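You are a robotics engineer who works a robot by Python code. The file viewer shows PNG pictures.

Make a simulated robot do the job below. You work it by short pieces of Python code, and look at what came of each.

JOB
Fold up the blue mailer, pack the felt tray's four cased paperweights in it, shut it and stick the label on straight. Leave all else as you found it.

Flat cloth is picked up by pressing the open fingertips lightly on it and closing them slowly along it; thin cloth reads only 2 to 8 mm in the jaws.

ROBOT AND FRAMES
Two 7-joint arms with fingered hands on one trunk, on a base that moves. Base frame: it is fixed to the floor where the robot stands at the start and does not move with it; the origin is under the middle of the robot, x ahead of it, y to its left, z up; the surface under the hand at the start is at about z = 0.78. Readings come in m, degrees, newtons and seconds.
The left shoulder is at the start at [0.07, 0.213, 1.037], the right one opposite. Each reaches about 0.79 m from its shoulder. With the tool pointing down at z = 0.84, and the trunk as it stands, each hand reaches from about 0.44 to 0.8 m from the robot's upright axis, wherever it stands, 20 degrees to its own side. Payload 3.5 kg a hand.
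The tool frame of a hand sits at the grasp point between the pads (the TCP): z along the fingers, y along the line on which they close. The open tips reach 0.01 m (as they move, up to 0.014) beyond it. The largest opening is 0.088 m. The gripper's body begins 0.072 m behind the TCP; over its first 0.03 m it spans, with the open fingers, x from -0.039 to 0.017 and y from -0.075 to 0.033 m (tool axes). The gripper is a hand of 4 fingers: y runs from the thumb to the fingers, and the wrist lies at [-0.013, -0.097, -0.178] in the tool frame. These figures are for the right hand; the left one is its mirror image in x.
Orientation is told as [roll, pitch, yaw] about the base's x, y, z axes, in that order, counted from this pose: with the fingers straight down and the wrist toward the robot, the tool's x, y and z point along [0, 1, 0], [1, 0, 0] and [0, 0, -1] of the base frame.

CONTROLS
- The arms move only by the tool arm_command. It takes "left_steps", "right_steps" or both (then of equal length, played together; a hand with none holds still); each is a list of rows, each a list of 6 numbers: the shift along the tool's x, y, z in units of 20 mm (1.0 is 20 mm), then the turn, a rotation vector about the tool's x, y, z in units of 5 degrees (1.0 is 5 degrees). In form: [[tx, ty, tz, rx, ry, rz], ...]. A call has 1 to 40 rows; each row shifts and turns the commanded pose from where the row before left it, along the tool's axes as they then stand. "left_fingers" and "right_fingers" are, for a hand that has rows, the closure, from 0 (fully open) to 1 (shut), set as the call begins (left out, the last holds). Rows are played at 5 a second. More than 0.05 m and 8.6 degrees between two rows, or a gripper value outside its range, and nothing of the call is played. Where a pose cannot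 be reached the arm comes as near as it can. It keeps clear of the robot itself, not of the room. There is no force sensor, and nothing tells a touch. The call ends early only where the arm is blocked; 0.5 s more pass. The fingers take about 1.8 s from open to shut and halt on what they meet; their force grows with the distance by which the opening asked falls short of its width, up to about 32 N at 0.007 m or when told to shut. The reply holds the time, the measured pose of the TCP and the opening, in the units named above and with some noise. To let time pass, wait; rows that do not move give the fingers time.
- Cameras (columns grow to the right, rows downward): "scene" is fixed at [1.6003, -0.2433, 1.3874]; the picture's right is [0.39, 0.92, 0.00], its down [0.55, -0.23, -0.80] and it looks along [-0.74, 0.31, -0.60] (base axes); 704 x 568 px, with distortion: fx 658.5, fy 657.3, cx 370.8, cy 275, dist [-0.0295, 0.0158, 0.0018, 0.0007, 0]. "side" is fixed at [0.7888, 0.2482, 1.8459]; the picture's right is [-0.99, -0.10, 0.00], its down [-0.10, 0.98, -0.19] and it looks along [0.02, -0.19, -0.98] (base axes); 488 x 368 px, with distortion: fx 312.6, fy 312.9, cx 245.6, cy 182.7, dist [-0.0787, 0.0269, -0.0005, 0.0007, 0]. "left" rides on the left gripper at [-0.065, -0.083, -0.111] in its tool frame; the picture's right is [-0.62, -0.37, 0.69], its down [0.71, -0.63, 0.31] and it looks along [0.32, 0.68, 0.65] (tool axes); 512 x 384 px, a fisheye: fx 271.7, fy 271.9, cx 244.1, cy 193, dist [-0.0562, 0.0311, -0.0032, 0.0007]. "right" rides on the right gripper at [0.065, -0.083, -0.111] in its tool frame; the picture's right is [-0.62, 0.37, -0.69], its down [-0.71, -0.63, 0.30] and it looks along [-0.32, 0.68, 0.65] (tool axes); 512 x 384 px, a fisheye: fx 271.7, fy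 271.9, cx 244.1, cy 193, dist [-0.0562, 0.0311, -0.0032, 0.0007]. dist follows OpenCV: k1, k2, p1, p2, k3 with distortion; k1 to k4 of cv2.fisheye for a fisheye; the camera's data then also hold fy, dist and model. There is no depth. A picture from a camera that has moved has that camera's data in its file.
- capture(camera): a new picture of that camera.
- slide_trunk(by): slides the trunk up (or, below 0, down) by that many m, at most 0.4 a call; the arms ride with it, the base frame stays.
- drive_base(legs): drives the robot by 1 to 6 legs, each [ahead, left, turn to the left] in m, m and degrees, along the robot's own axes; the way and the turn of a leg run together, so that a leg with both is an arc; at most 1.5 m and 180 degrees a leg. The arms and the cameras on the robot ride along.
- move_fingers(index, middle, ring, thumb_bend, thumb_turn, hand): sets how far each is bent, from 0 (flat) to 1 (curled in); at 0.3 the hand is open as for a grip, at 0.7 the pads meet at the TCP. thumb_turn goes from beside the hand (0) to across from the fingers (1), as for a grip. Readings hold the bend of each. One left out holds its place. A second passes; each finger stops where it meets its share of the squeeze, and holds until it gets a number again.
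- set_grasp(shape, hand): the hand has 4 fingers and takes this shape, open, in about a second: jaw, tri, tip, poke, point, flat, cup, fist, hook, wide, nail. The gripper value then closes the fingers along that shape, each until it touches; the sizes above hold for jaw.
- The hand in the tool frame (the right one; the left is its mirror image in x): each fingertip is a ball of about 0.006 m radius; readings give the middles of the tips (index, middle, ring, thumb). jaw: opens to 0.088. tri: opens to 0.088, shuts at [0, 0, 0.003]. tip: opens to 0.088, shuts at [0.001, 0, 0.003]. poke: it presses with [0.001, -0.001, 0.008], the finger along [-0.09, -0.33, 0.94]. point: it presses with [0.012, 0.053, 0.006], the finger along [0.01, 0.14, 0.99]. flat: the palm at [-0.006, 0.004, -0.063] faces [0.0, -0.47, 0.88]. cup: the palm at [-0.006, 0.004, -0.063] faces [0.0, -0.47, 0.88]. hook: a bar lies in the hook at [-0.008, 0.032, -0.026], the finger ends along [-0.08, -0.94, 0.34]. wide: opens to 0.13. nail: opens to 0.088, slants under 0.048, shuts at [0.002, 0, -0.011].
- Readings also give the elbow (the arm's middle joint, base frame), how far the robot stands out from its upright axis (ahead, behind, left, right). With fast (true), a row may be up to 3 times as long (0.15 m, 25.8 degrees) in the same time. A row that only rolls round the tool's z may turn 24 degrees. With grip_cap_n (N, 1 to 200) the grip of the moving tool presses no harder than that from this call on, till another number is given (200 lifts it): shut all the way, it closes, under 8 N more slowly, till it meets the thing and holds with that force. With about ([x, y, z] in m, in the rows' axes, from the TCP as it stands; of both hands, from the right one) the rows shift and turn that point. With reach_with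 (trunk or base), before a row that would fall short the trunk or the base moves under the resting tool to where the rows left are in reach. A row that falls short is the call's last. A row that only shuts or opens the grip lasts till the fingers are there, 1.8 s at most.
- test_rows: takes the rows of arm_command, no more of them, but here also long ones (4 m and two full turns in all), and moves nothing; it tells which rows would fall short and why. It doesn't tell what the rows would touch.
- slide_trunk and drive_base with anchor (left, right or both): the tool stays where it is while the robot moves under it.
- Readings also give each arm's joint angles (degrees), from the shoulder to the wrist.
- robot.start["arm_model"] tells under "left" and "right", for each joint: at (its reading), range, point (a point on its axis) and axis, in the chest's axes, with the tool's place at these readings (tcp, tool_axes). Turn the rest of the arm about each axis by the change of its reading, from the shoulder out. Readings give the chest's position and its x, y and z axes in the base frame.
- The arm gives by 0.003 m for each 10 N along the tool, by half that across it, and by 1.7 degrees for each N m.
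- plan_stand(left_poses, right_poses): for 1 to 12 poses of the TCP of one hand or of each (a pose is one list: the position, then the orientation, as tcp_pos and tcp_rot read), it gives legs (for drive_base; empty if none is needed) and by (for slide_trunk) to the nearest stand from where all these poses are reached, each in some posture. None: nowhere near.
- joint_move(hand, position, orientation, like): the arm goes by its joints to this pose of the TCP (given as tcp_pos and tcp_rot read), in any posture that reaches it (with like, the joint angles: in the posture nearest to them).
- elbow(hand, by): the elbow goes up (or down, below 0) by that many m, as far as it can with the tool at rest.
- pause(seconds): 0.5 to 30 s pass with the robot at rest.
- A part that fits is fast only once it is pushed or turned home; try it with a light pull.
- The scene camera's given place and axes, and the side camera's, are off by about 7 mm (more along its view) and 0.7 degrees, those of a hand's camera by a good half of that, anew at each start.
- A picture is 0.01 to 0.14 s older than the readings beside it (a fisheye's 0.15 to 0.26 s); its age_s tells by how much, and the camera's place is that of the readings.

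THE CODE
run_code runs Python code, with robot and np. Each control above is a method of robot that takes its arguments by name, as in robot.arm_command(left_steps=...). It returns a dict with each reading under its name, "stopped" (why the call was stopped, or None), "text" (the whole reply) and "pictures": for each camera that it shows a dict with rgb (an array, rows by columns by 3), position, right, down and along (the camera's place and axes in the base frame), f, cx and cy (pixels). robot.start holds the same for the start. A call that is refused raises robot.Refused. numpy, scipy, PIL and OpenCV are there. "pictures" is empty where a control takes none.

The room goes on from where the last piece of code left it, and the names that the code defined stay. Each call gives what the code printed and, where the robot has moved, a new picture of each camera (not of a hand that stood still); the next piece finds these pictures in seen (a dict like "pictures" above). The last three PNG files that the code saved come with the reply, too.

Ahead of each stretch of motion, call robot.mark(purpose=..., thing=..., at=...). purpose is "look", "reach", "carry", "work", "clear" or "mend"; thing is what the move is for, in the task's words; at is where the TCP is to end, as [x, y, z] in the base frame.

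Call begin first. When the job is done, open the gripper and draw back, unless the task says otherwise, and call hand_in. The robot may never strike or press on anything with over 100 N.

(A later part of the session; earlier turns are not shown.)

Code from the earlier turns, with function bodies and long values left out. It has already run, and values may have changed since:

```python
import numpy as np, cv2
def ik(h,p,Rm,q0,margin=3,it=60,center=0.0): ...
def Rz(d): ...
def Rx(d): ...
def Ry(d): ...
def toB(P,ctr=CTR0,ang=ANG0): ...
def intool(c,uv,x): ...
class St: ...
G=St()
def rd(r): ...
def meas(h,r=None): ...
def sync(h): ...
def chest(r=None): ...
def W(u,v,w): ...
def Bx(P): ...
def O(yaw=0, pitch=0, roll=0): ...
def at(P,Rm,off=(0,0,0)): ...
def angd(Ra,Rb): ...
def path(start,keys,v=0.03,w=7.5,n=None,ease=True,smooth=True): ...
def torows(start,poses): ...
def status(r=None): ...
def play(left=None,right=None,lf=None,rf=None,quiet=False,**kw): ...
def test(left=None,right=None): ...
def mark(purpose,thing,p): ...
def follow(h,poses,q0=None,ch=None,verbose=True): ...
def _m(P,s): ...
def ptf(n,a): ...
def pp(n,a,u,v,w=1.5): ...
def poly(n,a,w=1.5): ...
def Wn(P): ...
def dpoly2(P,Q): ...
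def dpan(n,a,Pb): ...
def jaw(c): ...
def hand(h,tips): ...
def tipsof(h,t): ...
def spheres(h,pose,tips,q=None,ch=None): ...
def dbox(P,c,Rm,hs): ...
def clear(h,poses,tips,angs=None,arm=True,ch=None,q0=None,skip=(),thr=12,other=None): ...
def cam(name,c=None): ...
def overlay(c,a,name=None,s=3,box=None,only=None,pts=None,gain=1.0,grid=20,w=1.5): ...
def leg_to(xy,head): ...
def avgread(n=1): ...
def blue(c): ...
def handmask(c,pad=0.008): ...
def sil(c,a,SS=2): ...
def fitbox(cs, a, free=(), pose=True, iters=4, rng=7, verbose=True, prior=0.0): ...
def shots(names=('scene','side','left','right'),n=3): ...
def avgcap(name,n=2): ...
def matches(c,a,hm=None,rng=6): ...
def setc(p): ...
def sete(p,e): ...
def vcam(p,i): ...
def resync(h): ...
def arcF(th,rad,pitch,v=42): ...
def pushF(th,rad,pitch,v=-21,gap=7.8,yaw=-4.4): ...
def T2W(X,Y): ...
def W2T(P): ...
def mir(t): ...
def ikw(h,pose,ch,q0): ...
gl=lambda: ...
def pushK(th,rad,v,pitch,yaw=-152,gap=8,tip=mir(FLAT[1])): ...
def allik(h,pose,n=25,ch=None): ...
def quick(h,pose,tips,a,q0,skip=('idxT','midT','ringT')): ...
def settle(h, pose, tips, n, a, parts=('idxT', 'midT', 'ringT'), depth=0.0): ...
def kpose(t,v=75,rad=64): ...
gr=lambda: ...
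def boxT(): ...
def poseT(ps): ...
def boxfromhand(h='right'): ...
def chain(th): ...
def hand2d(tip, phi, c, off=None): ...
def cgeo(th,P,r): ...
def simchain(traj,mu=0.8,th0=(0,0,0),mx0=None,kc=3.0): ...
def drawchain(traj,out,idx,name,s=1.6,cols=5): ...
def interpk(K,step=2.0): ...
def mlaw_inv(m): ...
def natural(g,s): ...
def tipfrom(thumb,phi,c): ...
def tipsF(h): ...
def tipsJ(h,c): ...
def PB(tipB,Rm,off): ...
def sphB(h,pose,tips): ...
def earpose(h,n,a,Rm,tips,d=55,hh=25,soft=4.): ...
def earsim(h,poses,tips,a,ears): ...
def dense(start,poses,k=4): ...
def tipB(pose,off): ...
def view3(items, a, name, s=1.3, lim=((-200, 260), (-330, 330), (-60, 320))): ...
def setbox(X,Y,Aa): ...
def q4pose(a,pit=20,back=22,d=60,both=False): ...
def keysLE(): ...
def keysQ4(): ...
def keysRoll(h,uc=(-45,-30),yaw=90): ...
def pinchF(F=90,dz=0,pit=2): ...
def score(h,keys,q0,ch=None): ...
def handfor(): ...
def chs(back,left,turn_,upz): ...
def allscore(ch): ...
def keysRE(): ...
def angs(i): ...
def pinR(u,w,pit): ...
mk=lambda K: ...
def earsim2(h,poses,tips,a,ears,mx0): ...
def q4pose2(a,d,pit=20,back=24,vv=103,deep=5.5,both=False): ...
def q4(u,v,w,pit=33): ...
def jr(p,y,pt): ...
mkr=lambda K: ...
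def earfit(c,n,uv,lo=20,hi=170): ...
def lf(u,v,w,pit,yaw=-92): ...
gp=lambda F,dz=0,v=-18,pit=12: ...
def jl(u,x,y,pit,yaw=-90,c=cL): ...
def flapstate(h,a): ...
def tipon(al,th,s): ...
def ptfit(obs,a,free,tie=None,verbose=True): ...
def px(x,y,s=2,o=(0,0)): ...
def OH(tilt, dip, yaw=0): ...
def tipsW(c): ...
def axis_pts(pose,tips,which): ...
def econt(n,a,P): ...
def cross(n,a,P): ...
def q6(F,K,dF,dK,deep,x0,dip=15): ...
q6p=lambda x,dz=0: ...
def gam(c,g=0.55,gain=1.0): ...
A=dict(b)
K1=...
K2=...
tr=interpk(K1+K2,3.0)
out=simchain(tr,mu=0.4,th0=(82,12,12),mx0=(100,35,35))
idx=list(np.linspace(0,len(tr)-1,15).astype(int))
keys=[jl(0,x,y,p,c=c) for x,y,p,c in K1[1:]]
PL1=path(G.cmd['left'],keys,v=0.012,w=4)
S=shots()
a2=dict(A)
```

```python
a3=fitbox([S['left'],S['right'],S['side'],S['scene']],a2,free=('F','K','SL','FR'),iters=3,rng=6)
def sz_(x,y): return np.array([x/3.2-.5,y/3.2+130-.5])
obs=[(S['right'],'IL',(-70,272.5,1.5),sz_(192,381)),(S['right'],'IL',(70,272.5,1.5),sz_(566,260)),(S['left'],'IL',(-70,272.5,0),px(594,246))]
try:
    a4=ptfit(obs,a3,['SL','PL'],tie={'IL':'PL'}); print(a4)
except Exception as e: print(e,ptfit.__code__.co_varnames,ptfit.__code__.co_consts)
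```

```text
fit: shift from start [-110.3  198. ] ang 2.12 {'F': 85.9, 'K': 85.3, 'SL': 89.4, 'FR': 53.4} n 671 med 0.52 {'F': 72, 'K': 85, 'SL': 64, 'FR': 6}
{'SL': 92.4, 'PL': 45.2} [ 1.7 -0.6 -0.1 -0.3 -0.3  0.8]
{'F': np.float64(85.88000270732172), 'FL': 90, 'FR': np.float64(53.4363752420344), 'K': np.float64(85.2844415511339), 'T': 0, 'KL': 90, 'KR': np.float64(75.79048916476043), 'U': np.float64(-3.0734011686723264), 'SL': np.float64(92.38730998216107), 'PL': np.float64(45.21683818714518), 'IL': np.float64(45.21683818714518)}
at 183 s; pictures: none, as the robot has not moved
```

```python
A=dict(a4); A['SL']=91
def tcp2tip(tip,p,c0,c1):
    # middle-tip position at closure c1 for the hand pose that has it at tip with closure c0
    f=np.radians(p); ey=np.array([-np.cos(f),np.sin(f)]); ez=np.array([-np.sin(f),-np.cos(f)]); d=(jaw(c1)[1]-jaw(c0)[1])*1000
    return np.array(tip)+d[1]*ey+d[2]*ez
PK=[((10,53),8,0.36),((9,48),3,0.5),((8.5,44),0,0.68),((7.8,42),0,0.86)]
PK=[(tipfrom(np.array(t),p,c),p,c) for t,p,c in PK]
seq=[(-56,84.7,20,0.33),tuple(PK[0][0])+(8,0.36)]
for k in range(1,4):
    t,p,c=PK[k]; c0=PK[k-1][2]; seq+= [tuple(tcp2tip(t,p,c,c0))+(p,c0),tuple(t)+(p,c)]
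print(np.round(seq,1))
tr=[]
for s0,s1 in zip(seq,seq[1:]): tr+=interpk([s0,s1],2.5)[1:]
tr=[(np.array(seq[0][:2]),20,0.33)]+tr
out=simchain(tr,mu=0.4,th0=(91,48,43),mx0=(100,48,43))
for i in range(0,len(tr),2): print(i,np.round(tr[i][0]),round(tr[i][2],2),np.round(out[i][0]),[(str(n),s,x,float(f)) for n,s,x,f in out[i][1]])
```

```text
[[-56.   84.7  20.    0.3]
 [-58.2  61.3   8.    0.4]
 [-53.6  50.3   3.    0.4]
 [-47.5  50.    3.    0.5]
 [-40.3  43.4   0.    0.5]
 [-32.3  43.4   0.    0.7]
 [-25.3  41.7   0.    0.7]
 [-17.4  41.7   0.    0.9]]
0 [-56.  85.] 0.33 [91. 50. 43.] [('midT', 2, 49, 2.7)]
2 [-56.  80.] 0.34 [91. 53. 45.] [('midT', 2, 48, 2.9)]
4 [-57.  75.] 0.34 [92. 55. 47.] [('midT', 2, 48, 3.0)]
6 [-57.  71.] 0.35 [93. 58. 48.] [('midT', 2, 47, 3.1)]
8 [-58.  66.] 0.35 [94. 60. 50.] [('midT', 2, 47, 3.2)]
10 [-58.  61.] 0.36 [91. 63. 54.] [('midT', 2, 53, 3.0)]
12 [-56.  57.] 0.36 [86. 66. 57.] [('midT', 2, 59, 2.8)]
14 [-55.  52.] 0.36 [85. 68. 60.] [('midT', 2, 61, 2.9), ('th', 0, 74, 0.1)]
16 [-52.  50.] 0.39 [84. 67. 64.] [('midT', 2, 61, 3.0), ('th', 0, 73, 2.2), ('th', 0, 64, 0.0)]
18 [-50.  50.] 0.44 [85. 67. 65.] [('midT', 2, 57, 3.2), ('th', 0, 72, 1.5), ('th', 0, 64, 0.9), ('th', 0, 56, 0.3)]
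20 [-47.  50.] 0.5 [87. 68. 66.] [('midT', 2, 53, 3.4), ('th', 0, 63, 0.3), ('th', 0, 55, 1.4), ('thT', 0, 47, 2.5)]
22 [-44.  47.] 0.5 [84. 73. 65.] [('midT', 2, 55, 3.4), ('th', 0, 71, 0.8)]
24 [-40.  43.] 0.5 [82. 76. 67.] [('midT', 2, 56, 3.4), ('th', 0, 75, 0.9), ('th', 0, 70, 0.0)]
26 [-38.  43.] 0.56 [83. 74. 72.] [('midT', 2, 53, 3.7), ('th', 0, 75, 1.6), ('th', 0, 69, 1.5), ('th', 0, 61, 0.3)]
28 [-35.  43.] 0.62 [84. 74. 73.] [('midT', 2, 50, 4.0), ('th', 0, 68, 0.5), ('th', 0, 60, 1.0), ('th', 0, 52, 1.5), ('thT', 0, 44, 2.1)]
30 [-32.  43.] 0.68 [87. 75. 76.] [('midT', 2, 46, 4.4), ('th', 0, 51, 2.1), ('thT', 0, 43, 4.5)]
32 [-28.  42.] 0.68 [82. 81. 74.] [('midT', 2, 47, 4.2), ('th', 0, 68, 0.2), ('th', 0, 59, 0.5), ('th', 0, 51, 0.9), ('thT', 0, 43, 1.2)]
34 [-24.  42.] 0.71 [80. 79. 79.] [('midT', 2, 47, 4.5), ('th', 0, 75, 0.7), ('th', 0, 68, 0.9), ('th', 0, 59, 1.0), ('th', 0, 51, 1.1), ('thT', 0, 43, 1.2)]
36 [-21.  42.] 0.77 [82. 80. 82.] [('midT', 2, 43, 5.0), ('th', 0, 58, 0.5), ('th', 0, 50, 2.3), ('thT', 0, 42, 4.2)]
38 [-19.  42.] 0.83 [85. 81. 86.] [('midT', 2, 40, 5.6), ('th', 0, 49, 2.4), ('thT', 0, 41, 6.1)]
at 183 s; pictures: none, as the robot has not moved
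```

```python
PK=[((10,53),8,0.36),((8,48),3,0.5),((7.5,44),0,0.68),((7.3,42),0,0.86)]
PK=[(tipfrom(np.array(t),p,c),p,c) for t,p,c in PK]
PP=[jl(0,t[0],t[1],p,c=c) for t,p,c in PK]
mark('work','blue mailer: left side wall',PP[-1])
p1=path(G.cmd['left'],PP[:2],v=0.009,w=3.5); print(len(p1))
play(left=p1,lf=0.36,quiet=True,grip_cap_n=15)
play(left=path(G.cmd['left'],[PP[2]],n=3),lf=0.5,quiet=True)
play(left=path(G.cmd['left'],[PP[3]],n=3),lf=0.68)
S=shots()
a2=dict(A); a2.update(SL=85,PL=78,IL=76)
overlay(gam(S['right']),None,'a.png',s=4,box=(0,160,260,384),grid=10)
overlay(S['left'],a2,'b.png',s=2,only=['SL','PL','IL','F'],gain=1.3)
overlay(gam(S['side'],0.6),None,'c.png',s=5,box=(260,200,400,368))
```

```text
6
left B [ -8.5 111.5  45.5] err mm [ 0.5 -0.8  0.8] deg 0.6 jaw gap 0.0362 bend [0.52, 0.51, 0.51, 0.58, 1.0] q [96.8, 56.1, 86.2, 109.7, 55.3, -20.1, -110.6]
    tips B [[-13.2, 85.9, 42.7], [-0.1, 85.0, 42.2], [13.8, 82.7, 45.9], [-8.9, 130.0, 43.8]]
right B [  -6.2 -111.9   77.7] err mm [ 0.5 -2.   4.5] deg 0.5 wide gap 0.0208 bend [0.61, 0.61, 0.6, 0.61, 1.0] q [80.1, 55.4, 58.7, 102.9, -36.0, -22.0, -45.0]
    tips B [[5.9, -106.0, 88.6], [12.6, -110.0, 76.0], [20.6, -115.3, 65.7], [-20.6, -110.6, 70.6]]
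t 186.8 stopped None chest [0.0625, 0.3691, 1.0386]
at 187 s; pictures: scene, left, side, a.png, b.png, c.png
```

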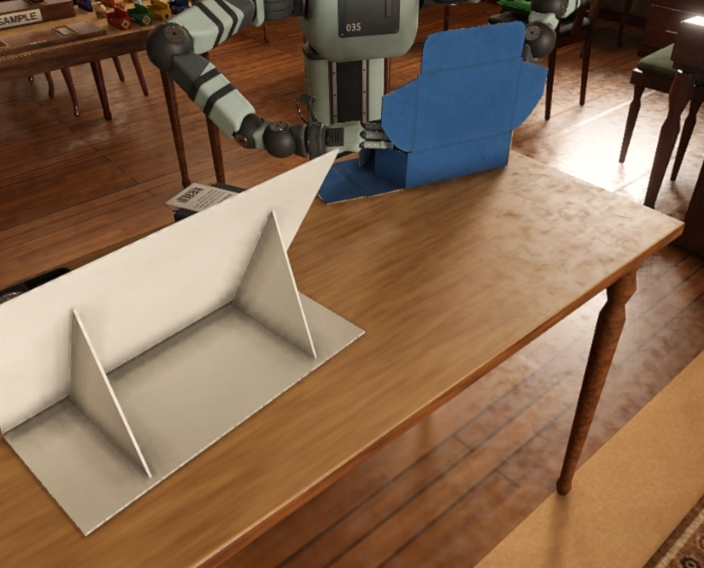

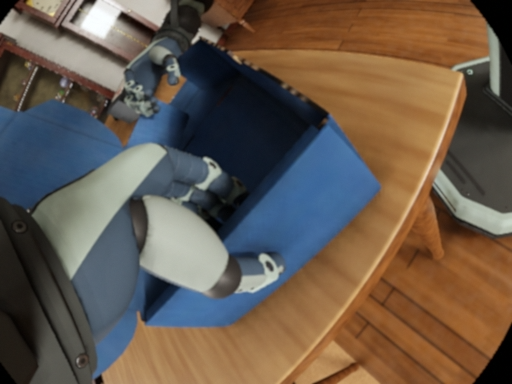

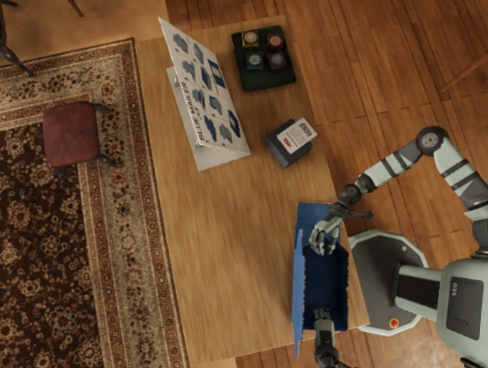

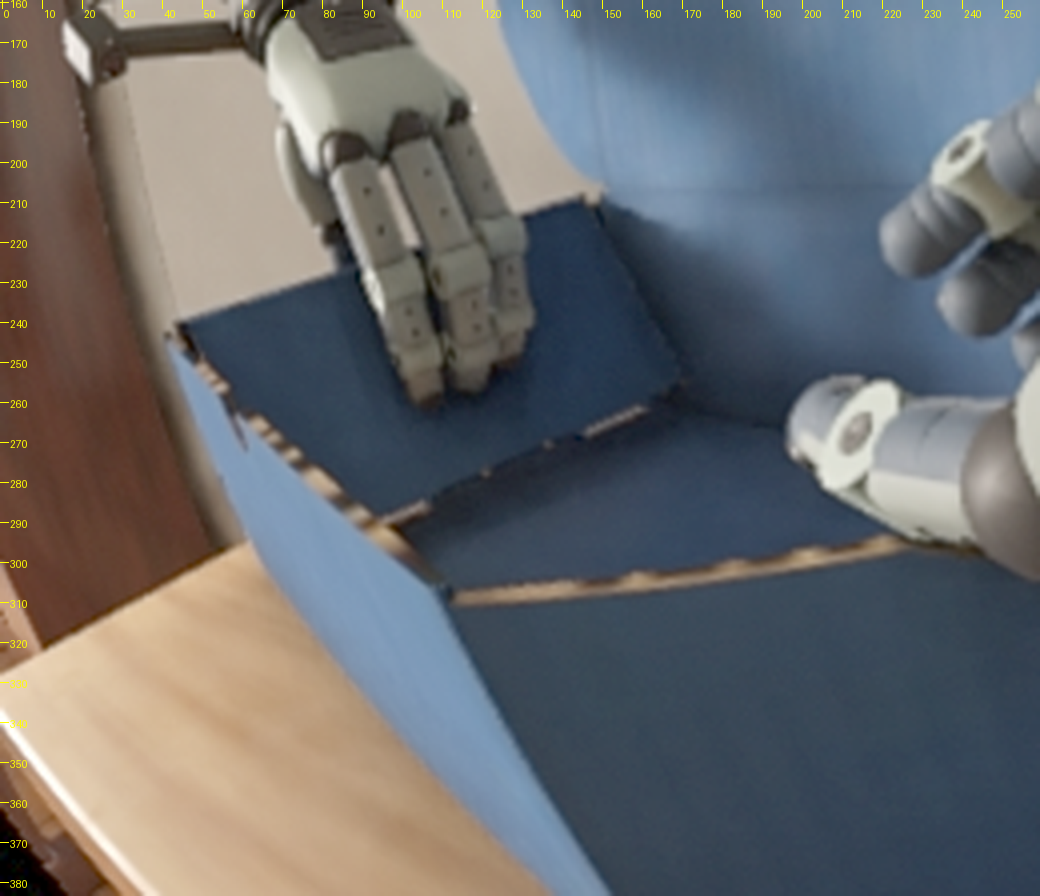

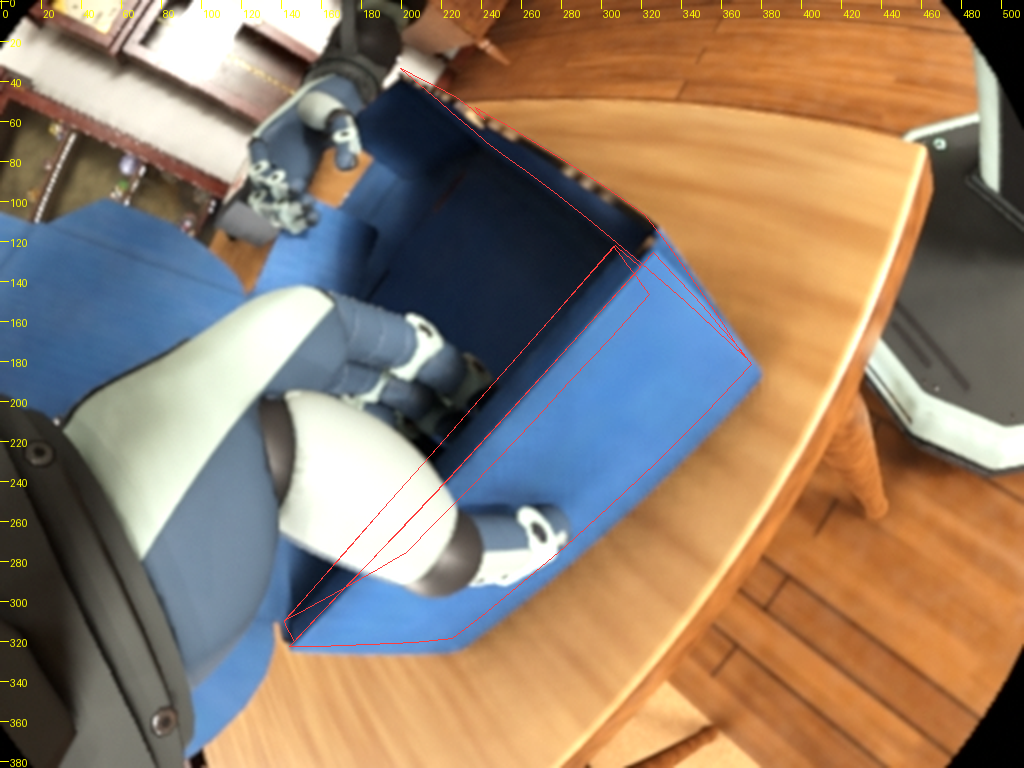

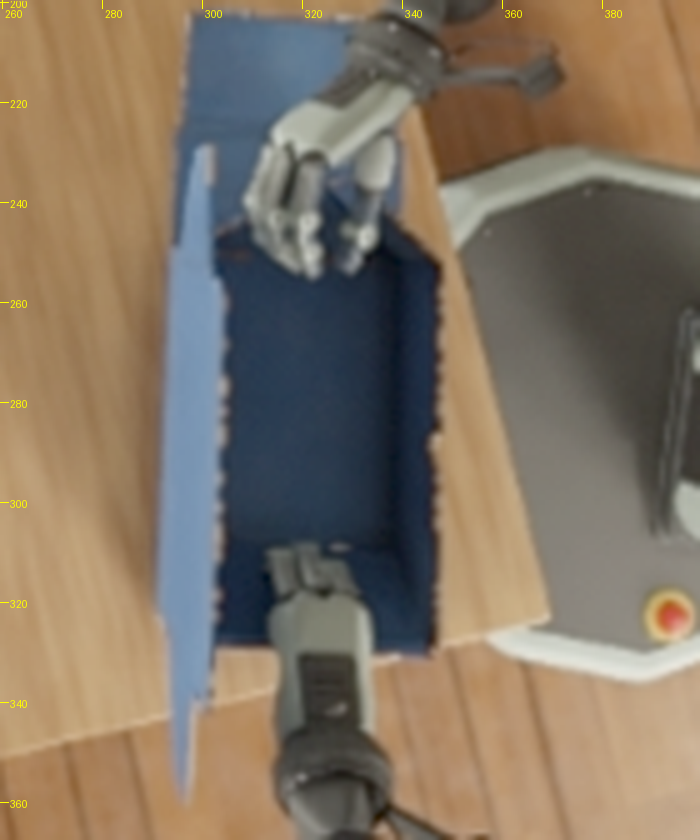

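```python
C0,A0=G.C.copy(),G.A
a3=fitbox([S['left'],S['right'],S['side'],S['scene']],dict(a2,SL=89,PL=72,IL=72),free=('F','K','SL','FR'),iters=4,rng=8)
print('shift',(G.C-C0)@Rz(A0)[:2,:2]*1000,G.A-A0)
def sz_(x,y): return np.array([x/4-.5,y/4+160-.5])
obs=[(S['right'],'IL',(70,272.5,1.5),sz_(684,383)),(S['right'],'IL',(41,275.5,1.5),sz_(615,421)),(S['right'],'IL',(-28,275.5,1.5),sz_(427,507))]
a4=ptfit(obs,a3,['PL','IL']); a4=ptfit(obs,a3,['PL'],tie={'IL':'PL'})
status()
overlay(gam(S['right']),a4,'a.png',s=4,box=(0,160,260,384),grid=10,only=['SL','PL','IL','F','K','FL','KL','FR'])
overlay(S['left'],a4,'b.png',s=2,only=['SL','PL','IL','F'],gain=1.3)
```

```text
fit: shift from start [-107.7  201.9] ang 2.22 {'F': 87.7, 'K': 86.6, 'SL': 89.3, 'FR': 47.0} n 657 med 0.60 {'F': 70, 'K': 85, 'SL': 65, 'FR': 7}
shift [0.64128006 4.64930345] 0.09422319714390692
{'PL': 91.1, 'IL': 55.8} [-0.2 -0.1  0.3  0.4 -0.  -0.3]
{'PL': 74.6} [-1.5 -0.7 -0.9 -0.3 -1.1 -1.3]
left B [ -9.  106.9  45.5] err mm [ 0.5 -0.8  0.8] deg 0.6 jaw gap 0.0362 bend [0.52, 0.51, 0.51, 0.58, 1.0] q [96.8, 56.1, 86.2, 109.7, 55.3, -20.1, -110.6]
    tips B [[-13.7, 81.3, 42.7], [-0.6, 80.4, 42.2], [13.3, 78.0, 45.9], [-9.3, 125.3, 43.8]]
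right B [  -7.  -116.6   77.7] err mm [ 0.5 -2.   4.5] deg 0.5 wide gap 0.0208 bend [0.61, 0.61, 0.6, 0.61, 1.0] q [80.1, 55.4, 58.7, 102.9, -36.0, -22.0, -45.0]
    tips B [[5.1, -110.6, 88.6], [11.8, -114.7, 76.0], [19.7, -120.0, 65.7], [-21.5, -115.2, 70.6]]
t 186.8 stopped None chest [0.0625, 0.3691, 1.0386]
at 187 s; pictures: a.png, b.png
```

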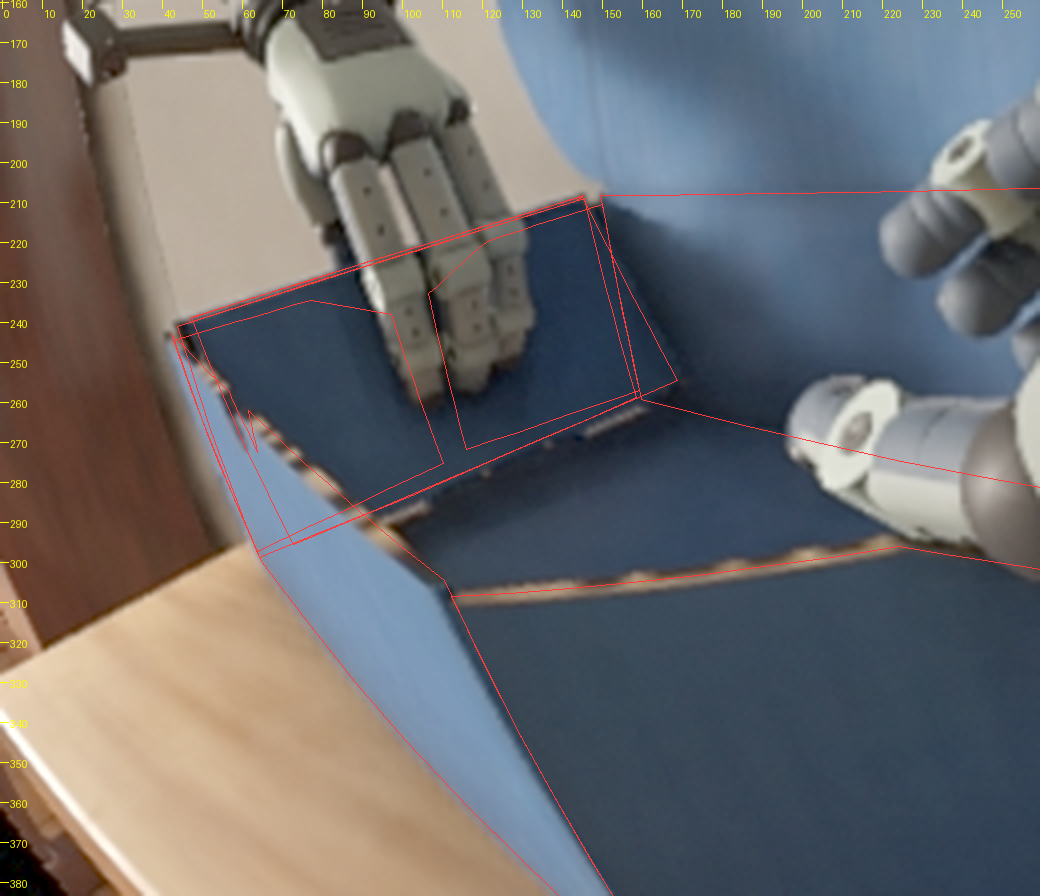

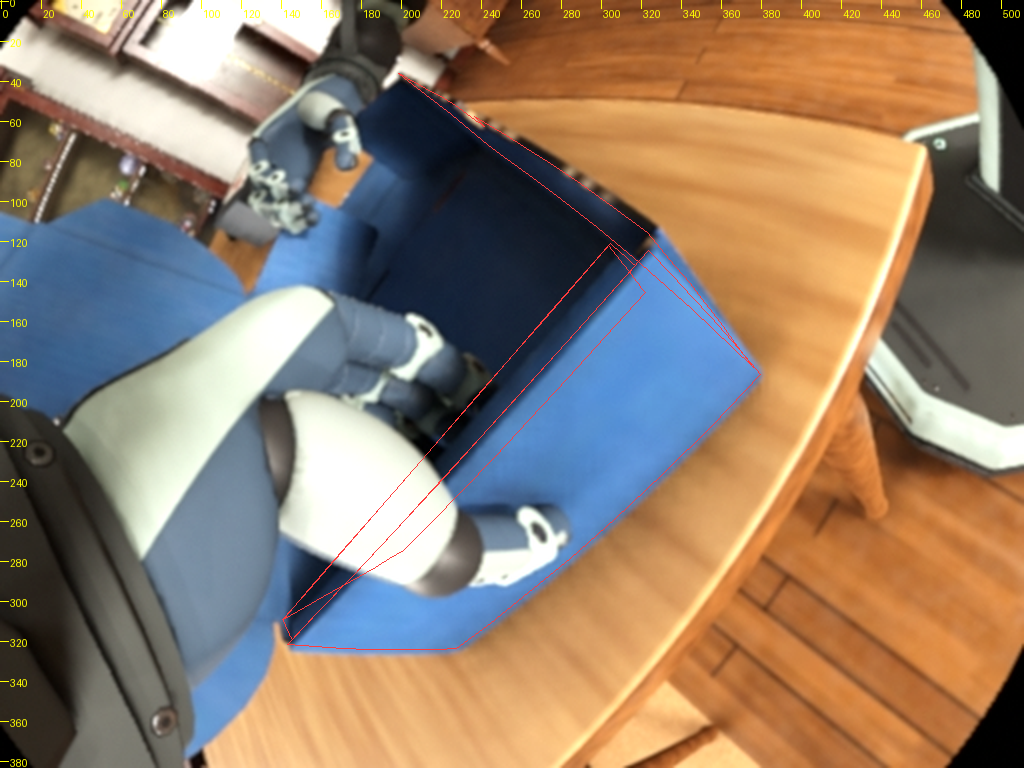

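```python
A=dict(a4)
p,Rm=G.cmd['left']; tgt=(p+W(0,7.5,-2)-W(0,0,0),Rm)
mark('work','blue mailer: left inner wall',tgt)
play(left=path(G.cmd['left'],[tgt],n=3,ease=False)+[tgt]*3,lf=1.0,grip_cap_n=30)
S=shots()
a2=dict(A); a2.update(SL=90,PL=90,IL=90)
overlay(gam(S['right']),None,'a.png',s=5,box=(20,170,220,330),grid=10)
overlay(S['left'],a2,'b.png',s=2,only=['SL','PL','IL','F'],gain=1.3)
overlay(gam(S['side'],0.6),None,'c.png',s=5,box=(260,200,400,368))
print(G.last['text'][:300])
```

```text
left B [ -8.8 112.7  43.9] err mm [ 0.7 -2.5  1.2] deg 0.7 jaw gap 0.0218 bend [0.6, 0.59, 0.6, 0.63, 1.0] q [96.8, 57.2, 85.8, 109.9, 55.3, -20.5, -111.6]
    tips B [[-13.6, 94.3, 41.7], [0.9, 94.4, 41.3], [13.9, 95.1, 44.5], [-9.0, 122.2, 43.0]]
right B [  -7.1 -116.5   77.6] err mm [ 0.4 -1.9  4.4] deg 0.5 wide gap 0.0208 bend [0.61, 0.61, 0.6, 0.61, 1.0] q [80.1, 55.4, 58.7, 102.9, -36.0, -22.0, -45.0]
    tips B [[5.0, -110.5, 88.5], [11.7, -114.5, 75.9], [19.6, -119.8, 65.5], [-21.6, -115.2, 70.5]]
t 188.8 stopped None chest [0.0626, 0.3692, 1.0386]
time_s: 188.8
left_tcp_pos: [0.519, 0.4745, 0.8239]
left_tcp_rot: [0.1, -0.7, -88.1]
left_finger_gap: 0.0218
left_shape: jaw
left_bend: [0.6, 0.59, 0.6, 0.63, 1.0]
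left_fingertips: [[-0.0047, 0.0184, 0.0024], [0.0098, 0.0182, 0.0028], [0.0228, 0.0174, -0.0003], [-0.0003, -0.0096, 0.0008]]
left_joint
at 189 s; pictures: scene, left, side, a.png, b.png, c.png
```

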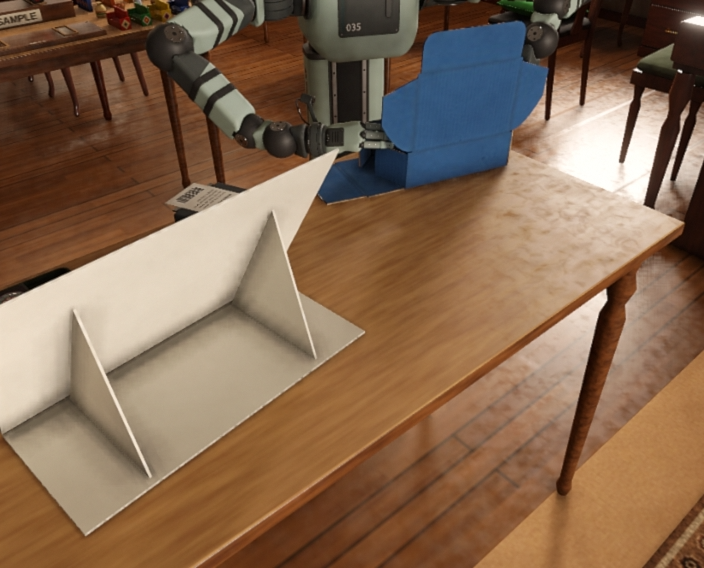

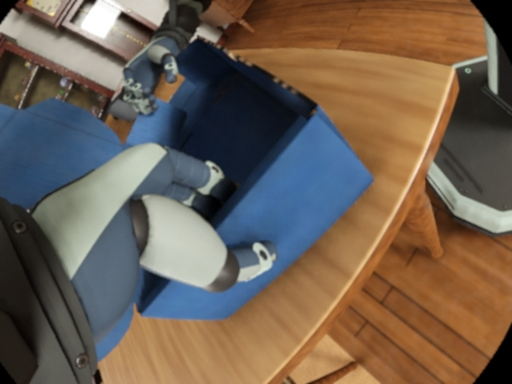

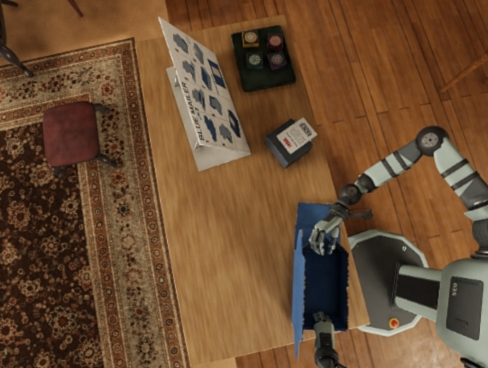

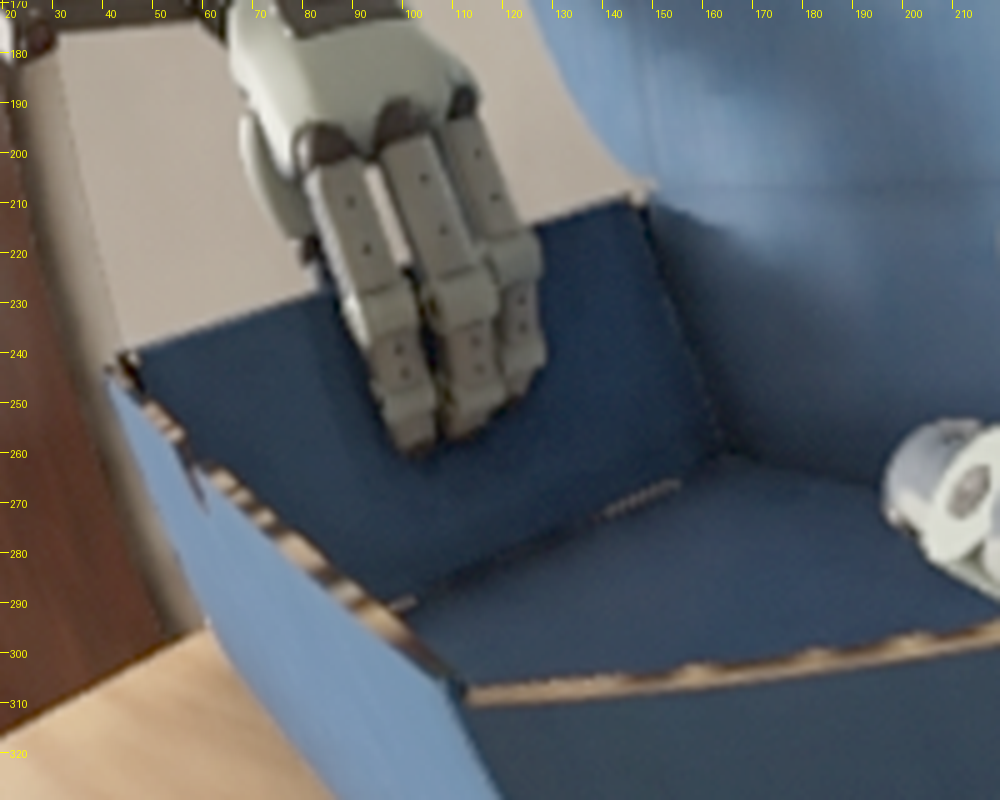

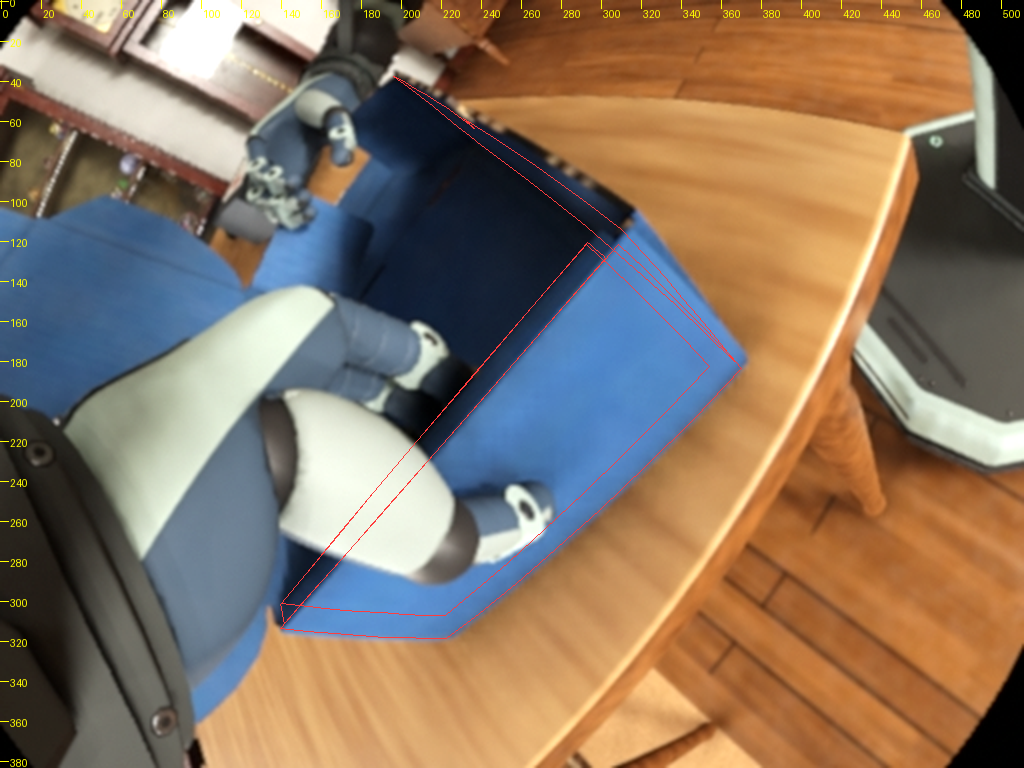

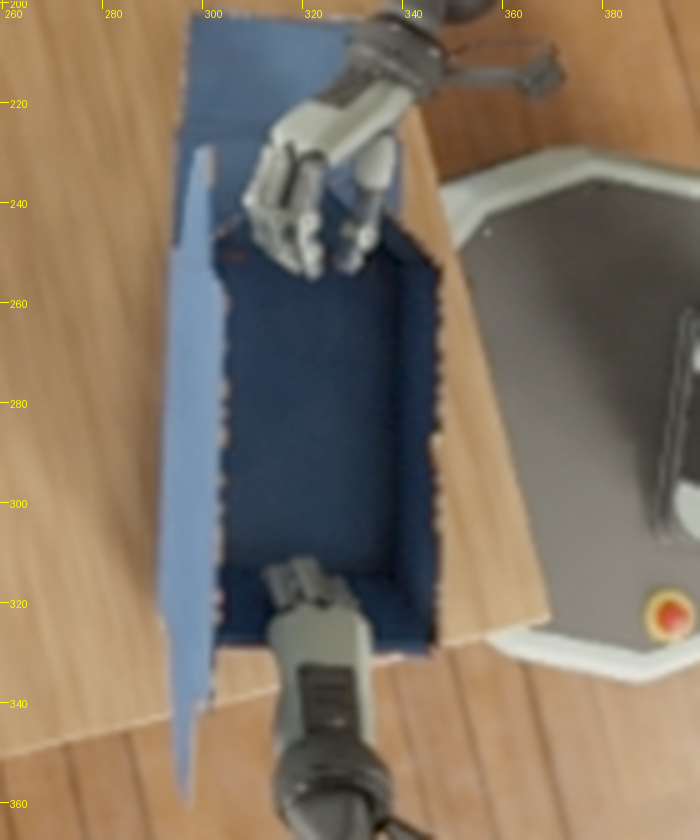

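```python
C0,A0=G.C.copy(),G.A
a3=fitbox([S['left'],S['right'],S['side'],S['scene']],dict(a2,SL=90,PL=82,IL=82),free=('F','K','SL','FR'),iters=4,rng=6)
print('shift',(G.C-C0)@Rz(A0)[:2,:2]*1000,G.A-A0)
S6=shots(('right','left'),6)
def sz_(x,y): return np.array([x/5+20-.5,y/5+170-.5])
obs=[(S['right'],'IL',(70,272.5,1.5),sz_(726,452)),(S['right'],'IL',(41,275.5,1.5),sz_(643,500)),(S['right'],'IL',(-28,275.5,1.5),sz_(413,602))]
a4=ptfit(obs,a3,['PL','IL']); a5=ptfit(obs,a3,['PL'],tie={'IL':'PL'})
for a_ in (a4,a5): print(np.round(pp('IL',a_,40,275.5,1.5),1),np.round(pp('IL',a_,40,275.5,3),1),np.round(pp('IL',a_,40,200.5,1.5),1))
overlay(gam(S6['right'],0.5,1.5),None,'a.png',s=8,box=(80,195,180,305),grid=10)
overlay(gam(S6['right'],0.5,1.5),a5,'b.png',s=8,box=(80,195,180,305),grid=10,only=['SL','PL','IL','K','B'])
overlay(gam(S6['left'],0.6,1.2),None,'c.png',s=8,box=(260,80,380,200),grid=10)
```

```text
fit: shift from start [-108.4  201.5] ang 2.37 {'F': 87.8, 'K': 86.7, 'SL': 89.3, 'FR': 49.0} n 683 med 0.50 {'F': 72, 'K': 84, 'SL': 76, 'FR': 7}
shift [-0.41668076 -0.6376941 ] 0.1522827933416342
{'PL': 94.3, 'IL': 68.8} [-0.5 -0.  -0.1  0.2  1.  -0.3]
{'PL': 81.7} [-0.9 -1.1 -0.6 -1.   0.4 -1.6]
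[40.  88.8  4.5] [40.  90.2  4.1] [ 40.  111.5  76. ]
[40.  89.1  6.1] [40.  90.6  5.6] [ 40.  111.5  77.7]
at 189 s; pictures: a.png, b.png, c.png
```

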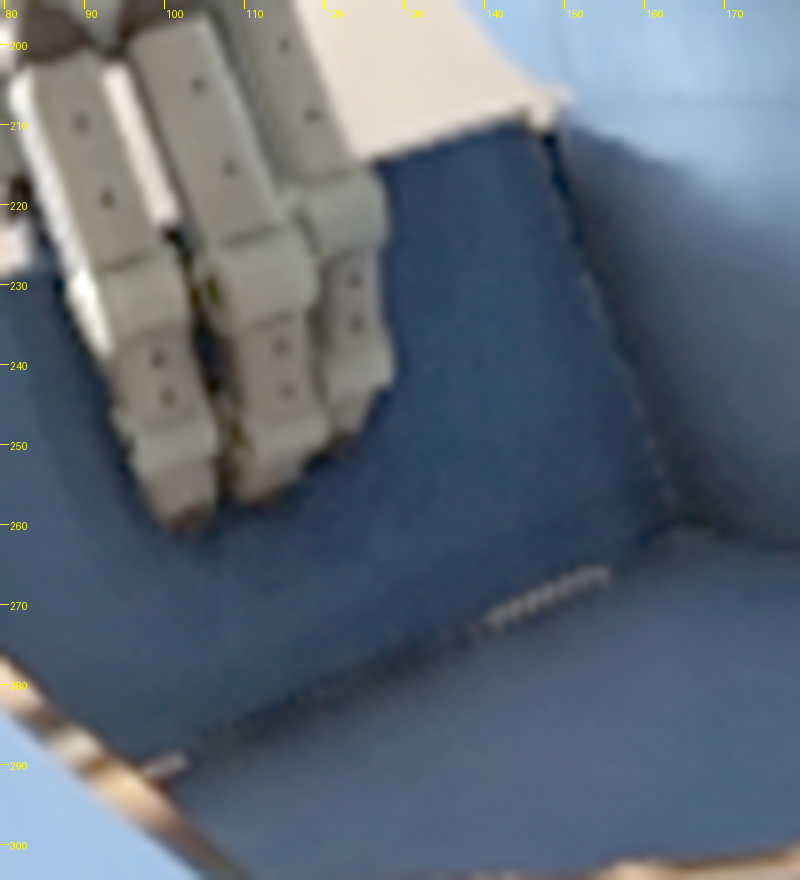

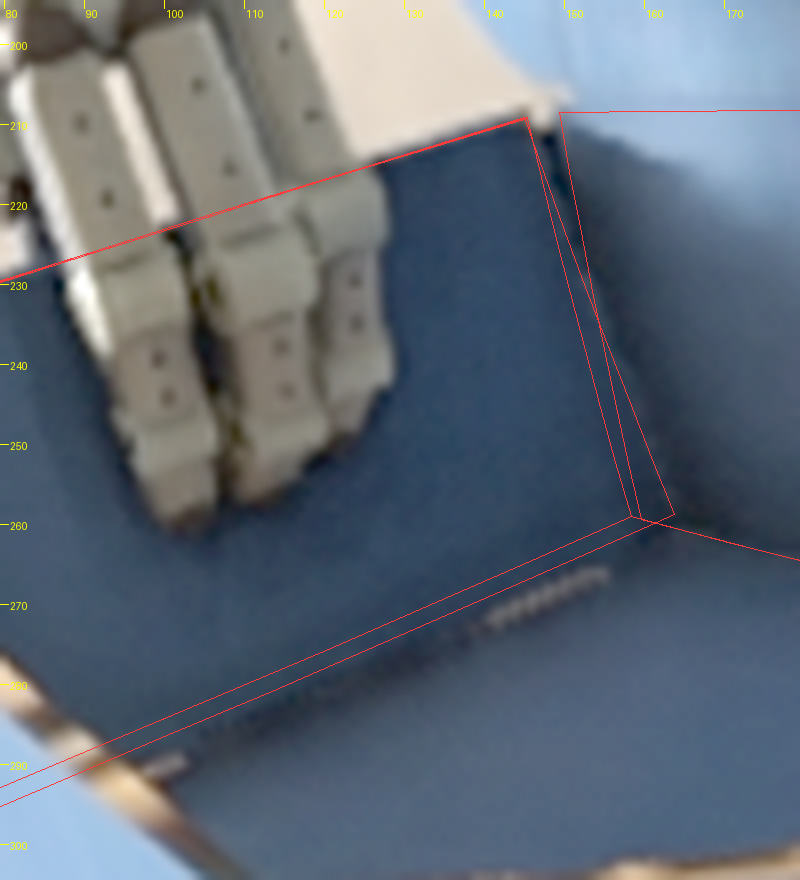

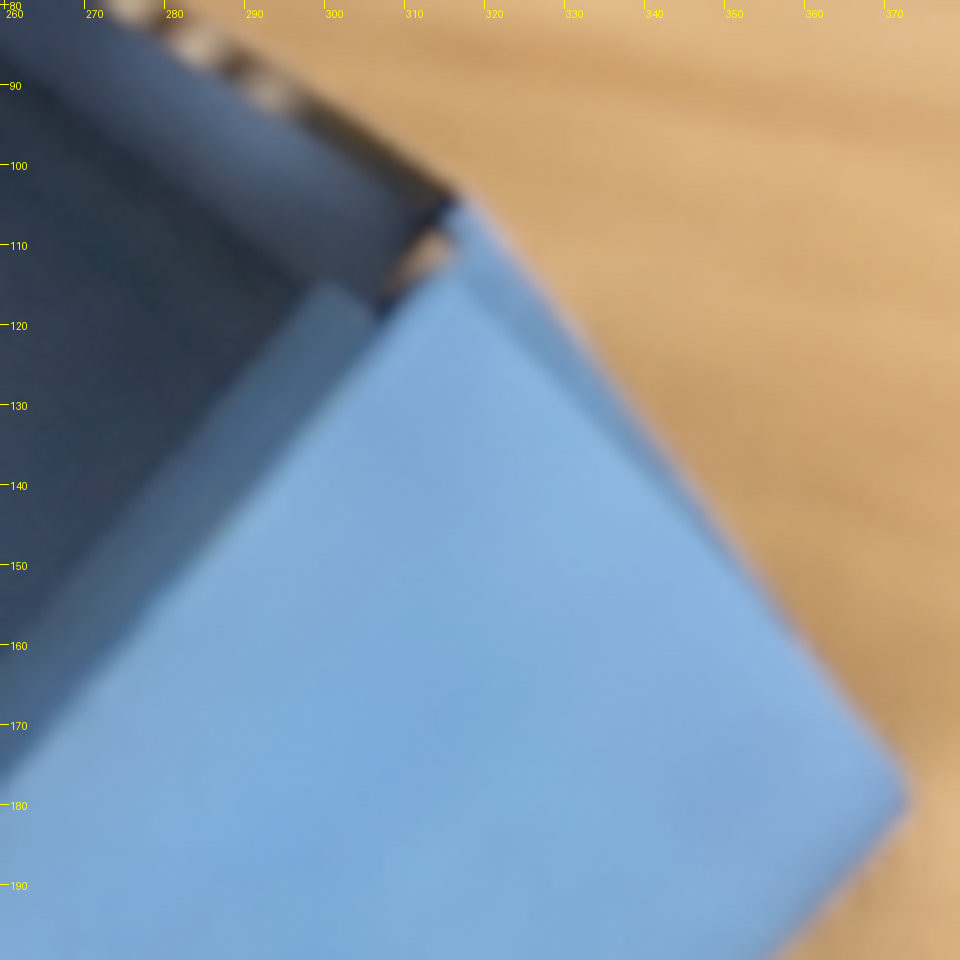

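```python
A=dict(a4)
def lp(v,w,pit,u=-9): return (W(u,v,w),O(-90,pit,0))
print(angd(lp(0,0,0)[1],G.cmd['left'][1]))
fin=dict(A,SL=90,PL=90,IL=90)
for pit in (0,-5,-8):
  for w in (34,30,26):
    P,r,N=sphB('left',lp(114.2,w,pit),tipsJ('left',0.88))
    print(pit,w,{str(n):round(float(min((dpan(k,fin,P[N==n])-r[N==n]).min() for k in('SL','PL','IL'))),1) for n in ['thT','th','thb','palm','mid','midT','ring','ringT','idx','idxT']})
print(np.array(G.last['left_fingertips']))
```

```text
0.24650599048552568
0 34 {'thT': 0.9, 'th': 3.0, 'thb': 5.8, 'palm': 17.0, 'mid': 3.0, 'midT': 0.1, 'ring': 2.9, 'ringT': 0.1, 'idx': 2.7, 'idxT': -0.0}
0 30 {'thT': 0.9, 'th': 3.0, 'thb': 3.5, 'palm': 13.1, 'mid': 3.0, 'midT': 0.1, 'ring': 2.9, 'ringT': 0.1, 'idx': 2.7, 'idxT': -0.0}
0 26 {'thT': 0.9, 'th': 3.0, 'thb': 1.7, 'palm': 9.3, 'mid': 3.0, 'midT': 0.1, 'ring': 2.9, 'ringT': 0.1, 'idx': 2.7, 'idxT': -0.0}
-5 34 {'thT': 1.1, 'th': 2.5, 'thb': 2.6, 'palm': 17.9, 'mid': 3.3, 'midT': -0.2, 'ring': 3.4, 'ringT': 0.0, 'idx': 3.0, 'idxT': -0.3}
-5 30 {'thT': 1.1, 'th': 2.5, 'thb': 0.5, 'palm': 14.4, 'mid': 3.3, 'midT': -0.2, 'ring': 3.4, 'ringT': 0.0, 'idx': 3.0, 'idxT': -0.3}
-5 26 {'thT': 1.1, 'th': 2.5, 'thb': -2.1, 'palm': 10.9, 'mid': 3.3, 'midT': -0.2, 'ring': 3.4, 'ringT': 0.0, 'idx': 3.0, 'idxT': -0.3}
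-8 34 {'thT': 1.1, 'th': 2.2, 'thb': 0.6, 'palm': 18.8, 'mid': 3.5, 'midT': -0.4, 'ring': 3.7, 'ringT': -0.0, 'idx': 3.1, 'idxT': -0.5}
-8 30 {'thT': 1.1, 'th': 2.2, 'thb': -0.8, 'palm': 15.5, 'mid': 3.5, 'midT': -0.4, 'ring': 3.7, 'ringT': -0.0, 'idx': 3.1, 'idxT': -0.5}
-8 26 {'thT': 1.1, 'th': 2.2, 'thb': -4.0, 'palm': 12.3, 'mid': 3.5, 'midT': -0.4, 'ring': 3.7, 'ringT': -0.0, 'idx': 3.1, 'idxT': -0.5}
[[-0.0047  0.0184  0.0024]
 [ 0.0098  0.0182  0.0028]
 [ 0.0228  0.0174 -0.0003]
 [-0.0003 -0.0096  0.0008]]
at 189 s; pictures: none, as the robot has not moved
```

```python
t1=lp(106.5,29,-5); t2=lp(114.2,30,-5)
mark('work','blue mailer: left inner wall',t2)
play(left=path(G.cmd['left'],[t1],n=3,ease=False),lf=0.6,quiet=True)
play(left=path(G.cmd['left'],[t2],n=3,ease=False)+[t2]*3,lf=1.0,grip_cap_n=200)
S=shots()
overlay(gam(S['right'],0.5,1.3),None,'a.png',s=5,box=(20,170,220,330),grid=10)
overlay(S['left'],fin,'b.png',s=2,only=['SL','PL','IL','F'],gain=1.3)
print(G.last['text'][:300]); print(G.last['text'][-300:])
```

```text
left B [ -8.3 116.   30.5] err mm [0.7 1.8 0.5] deg 0.4 jaw gap 0.0137 bend [0.66, 0.66, 0.65, 0.66, 1.0] q [98.0, 53.8, 83.6, 109.4, 58.1, -17.2, -110.0]
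    tips B [[-19.4, 105.9, 28.2], [0.5, 103.8, 28.9], [14.5, 102.6, 30.3], [-11.2, 120.3, 31.7]]
right B [  -6.2 -115.    75.9] err mm [ 1.3 -1.1  2.7] deg 0.5 wide gap 0.0211 bend [0.61, 0.61, 0.6, 0.61, 1.0] q [80.0, 55.4, 58.7, 102.8, -36.0, -22.1, -44.9]
    tips B [[6.0, -109.0, 86.7], [12.6, -113.1, 74.1], [20.5, -118.4, 63.7], [-20.5, -113.9, 67.5]]
t 192.5 stopped None chest [0.0637, 0.3688, 1.0396]
time_s: 192.5
left_tcp_pos: [0.5187, 0.4772, 0.8105]
left_tcp_rot: [0.0, 4.6, -87.8]
left_finger_gap: 0.0137
left_shape: jaw
left_bend: [0.66, 0.66, 0.65, 0.66, 1.0]
left_fingertips: [[-0.0111, 0.0103, 0.0015], [0.0088, 0.0123, 0.0006], [0.0228, 0.0133, -0.0009], [-0.003, -0.0044, -0.0009]]
left_joi
a turn about the tool's z of: [120.0, -290.0]
trunk travel left (down, up): [-0.6, 0.24]
robot x, y, heading: [0.0609, 0.37, -6.2]
stands out: [0.539, 0.265, 0.501, 0.517]
chest position: [0.0637, 0.3688, 1.0396]
chest axes: [[0.9937, -0.1117, -0.0029], [0.1117, 0.9937, 0.0], [0.0029, -0.0004, 1.0]]
at 192 s; pictures: scene, left, side, a.png, b.png
```

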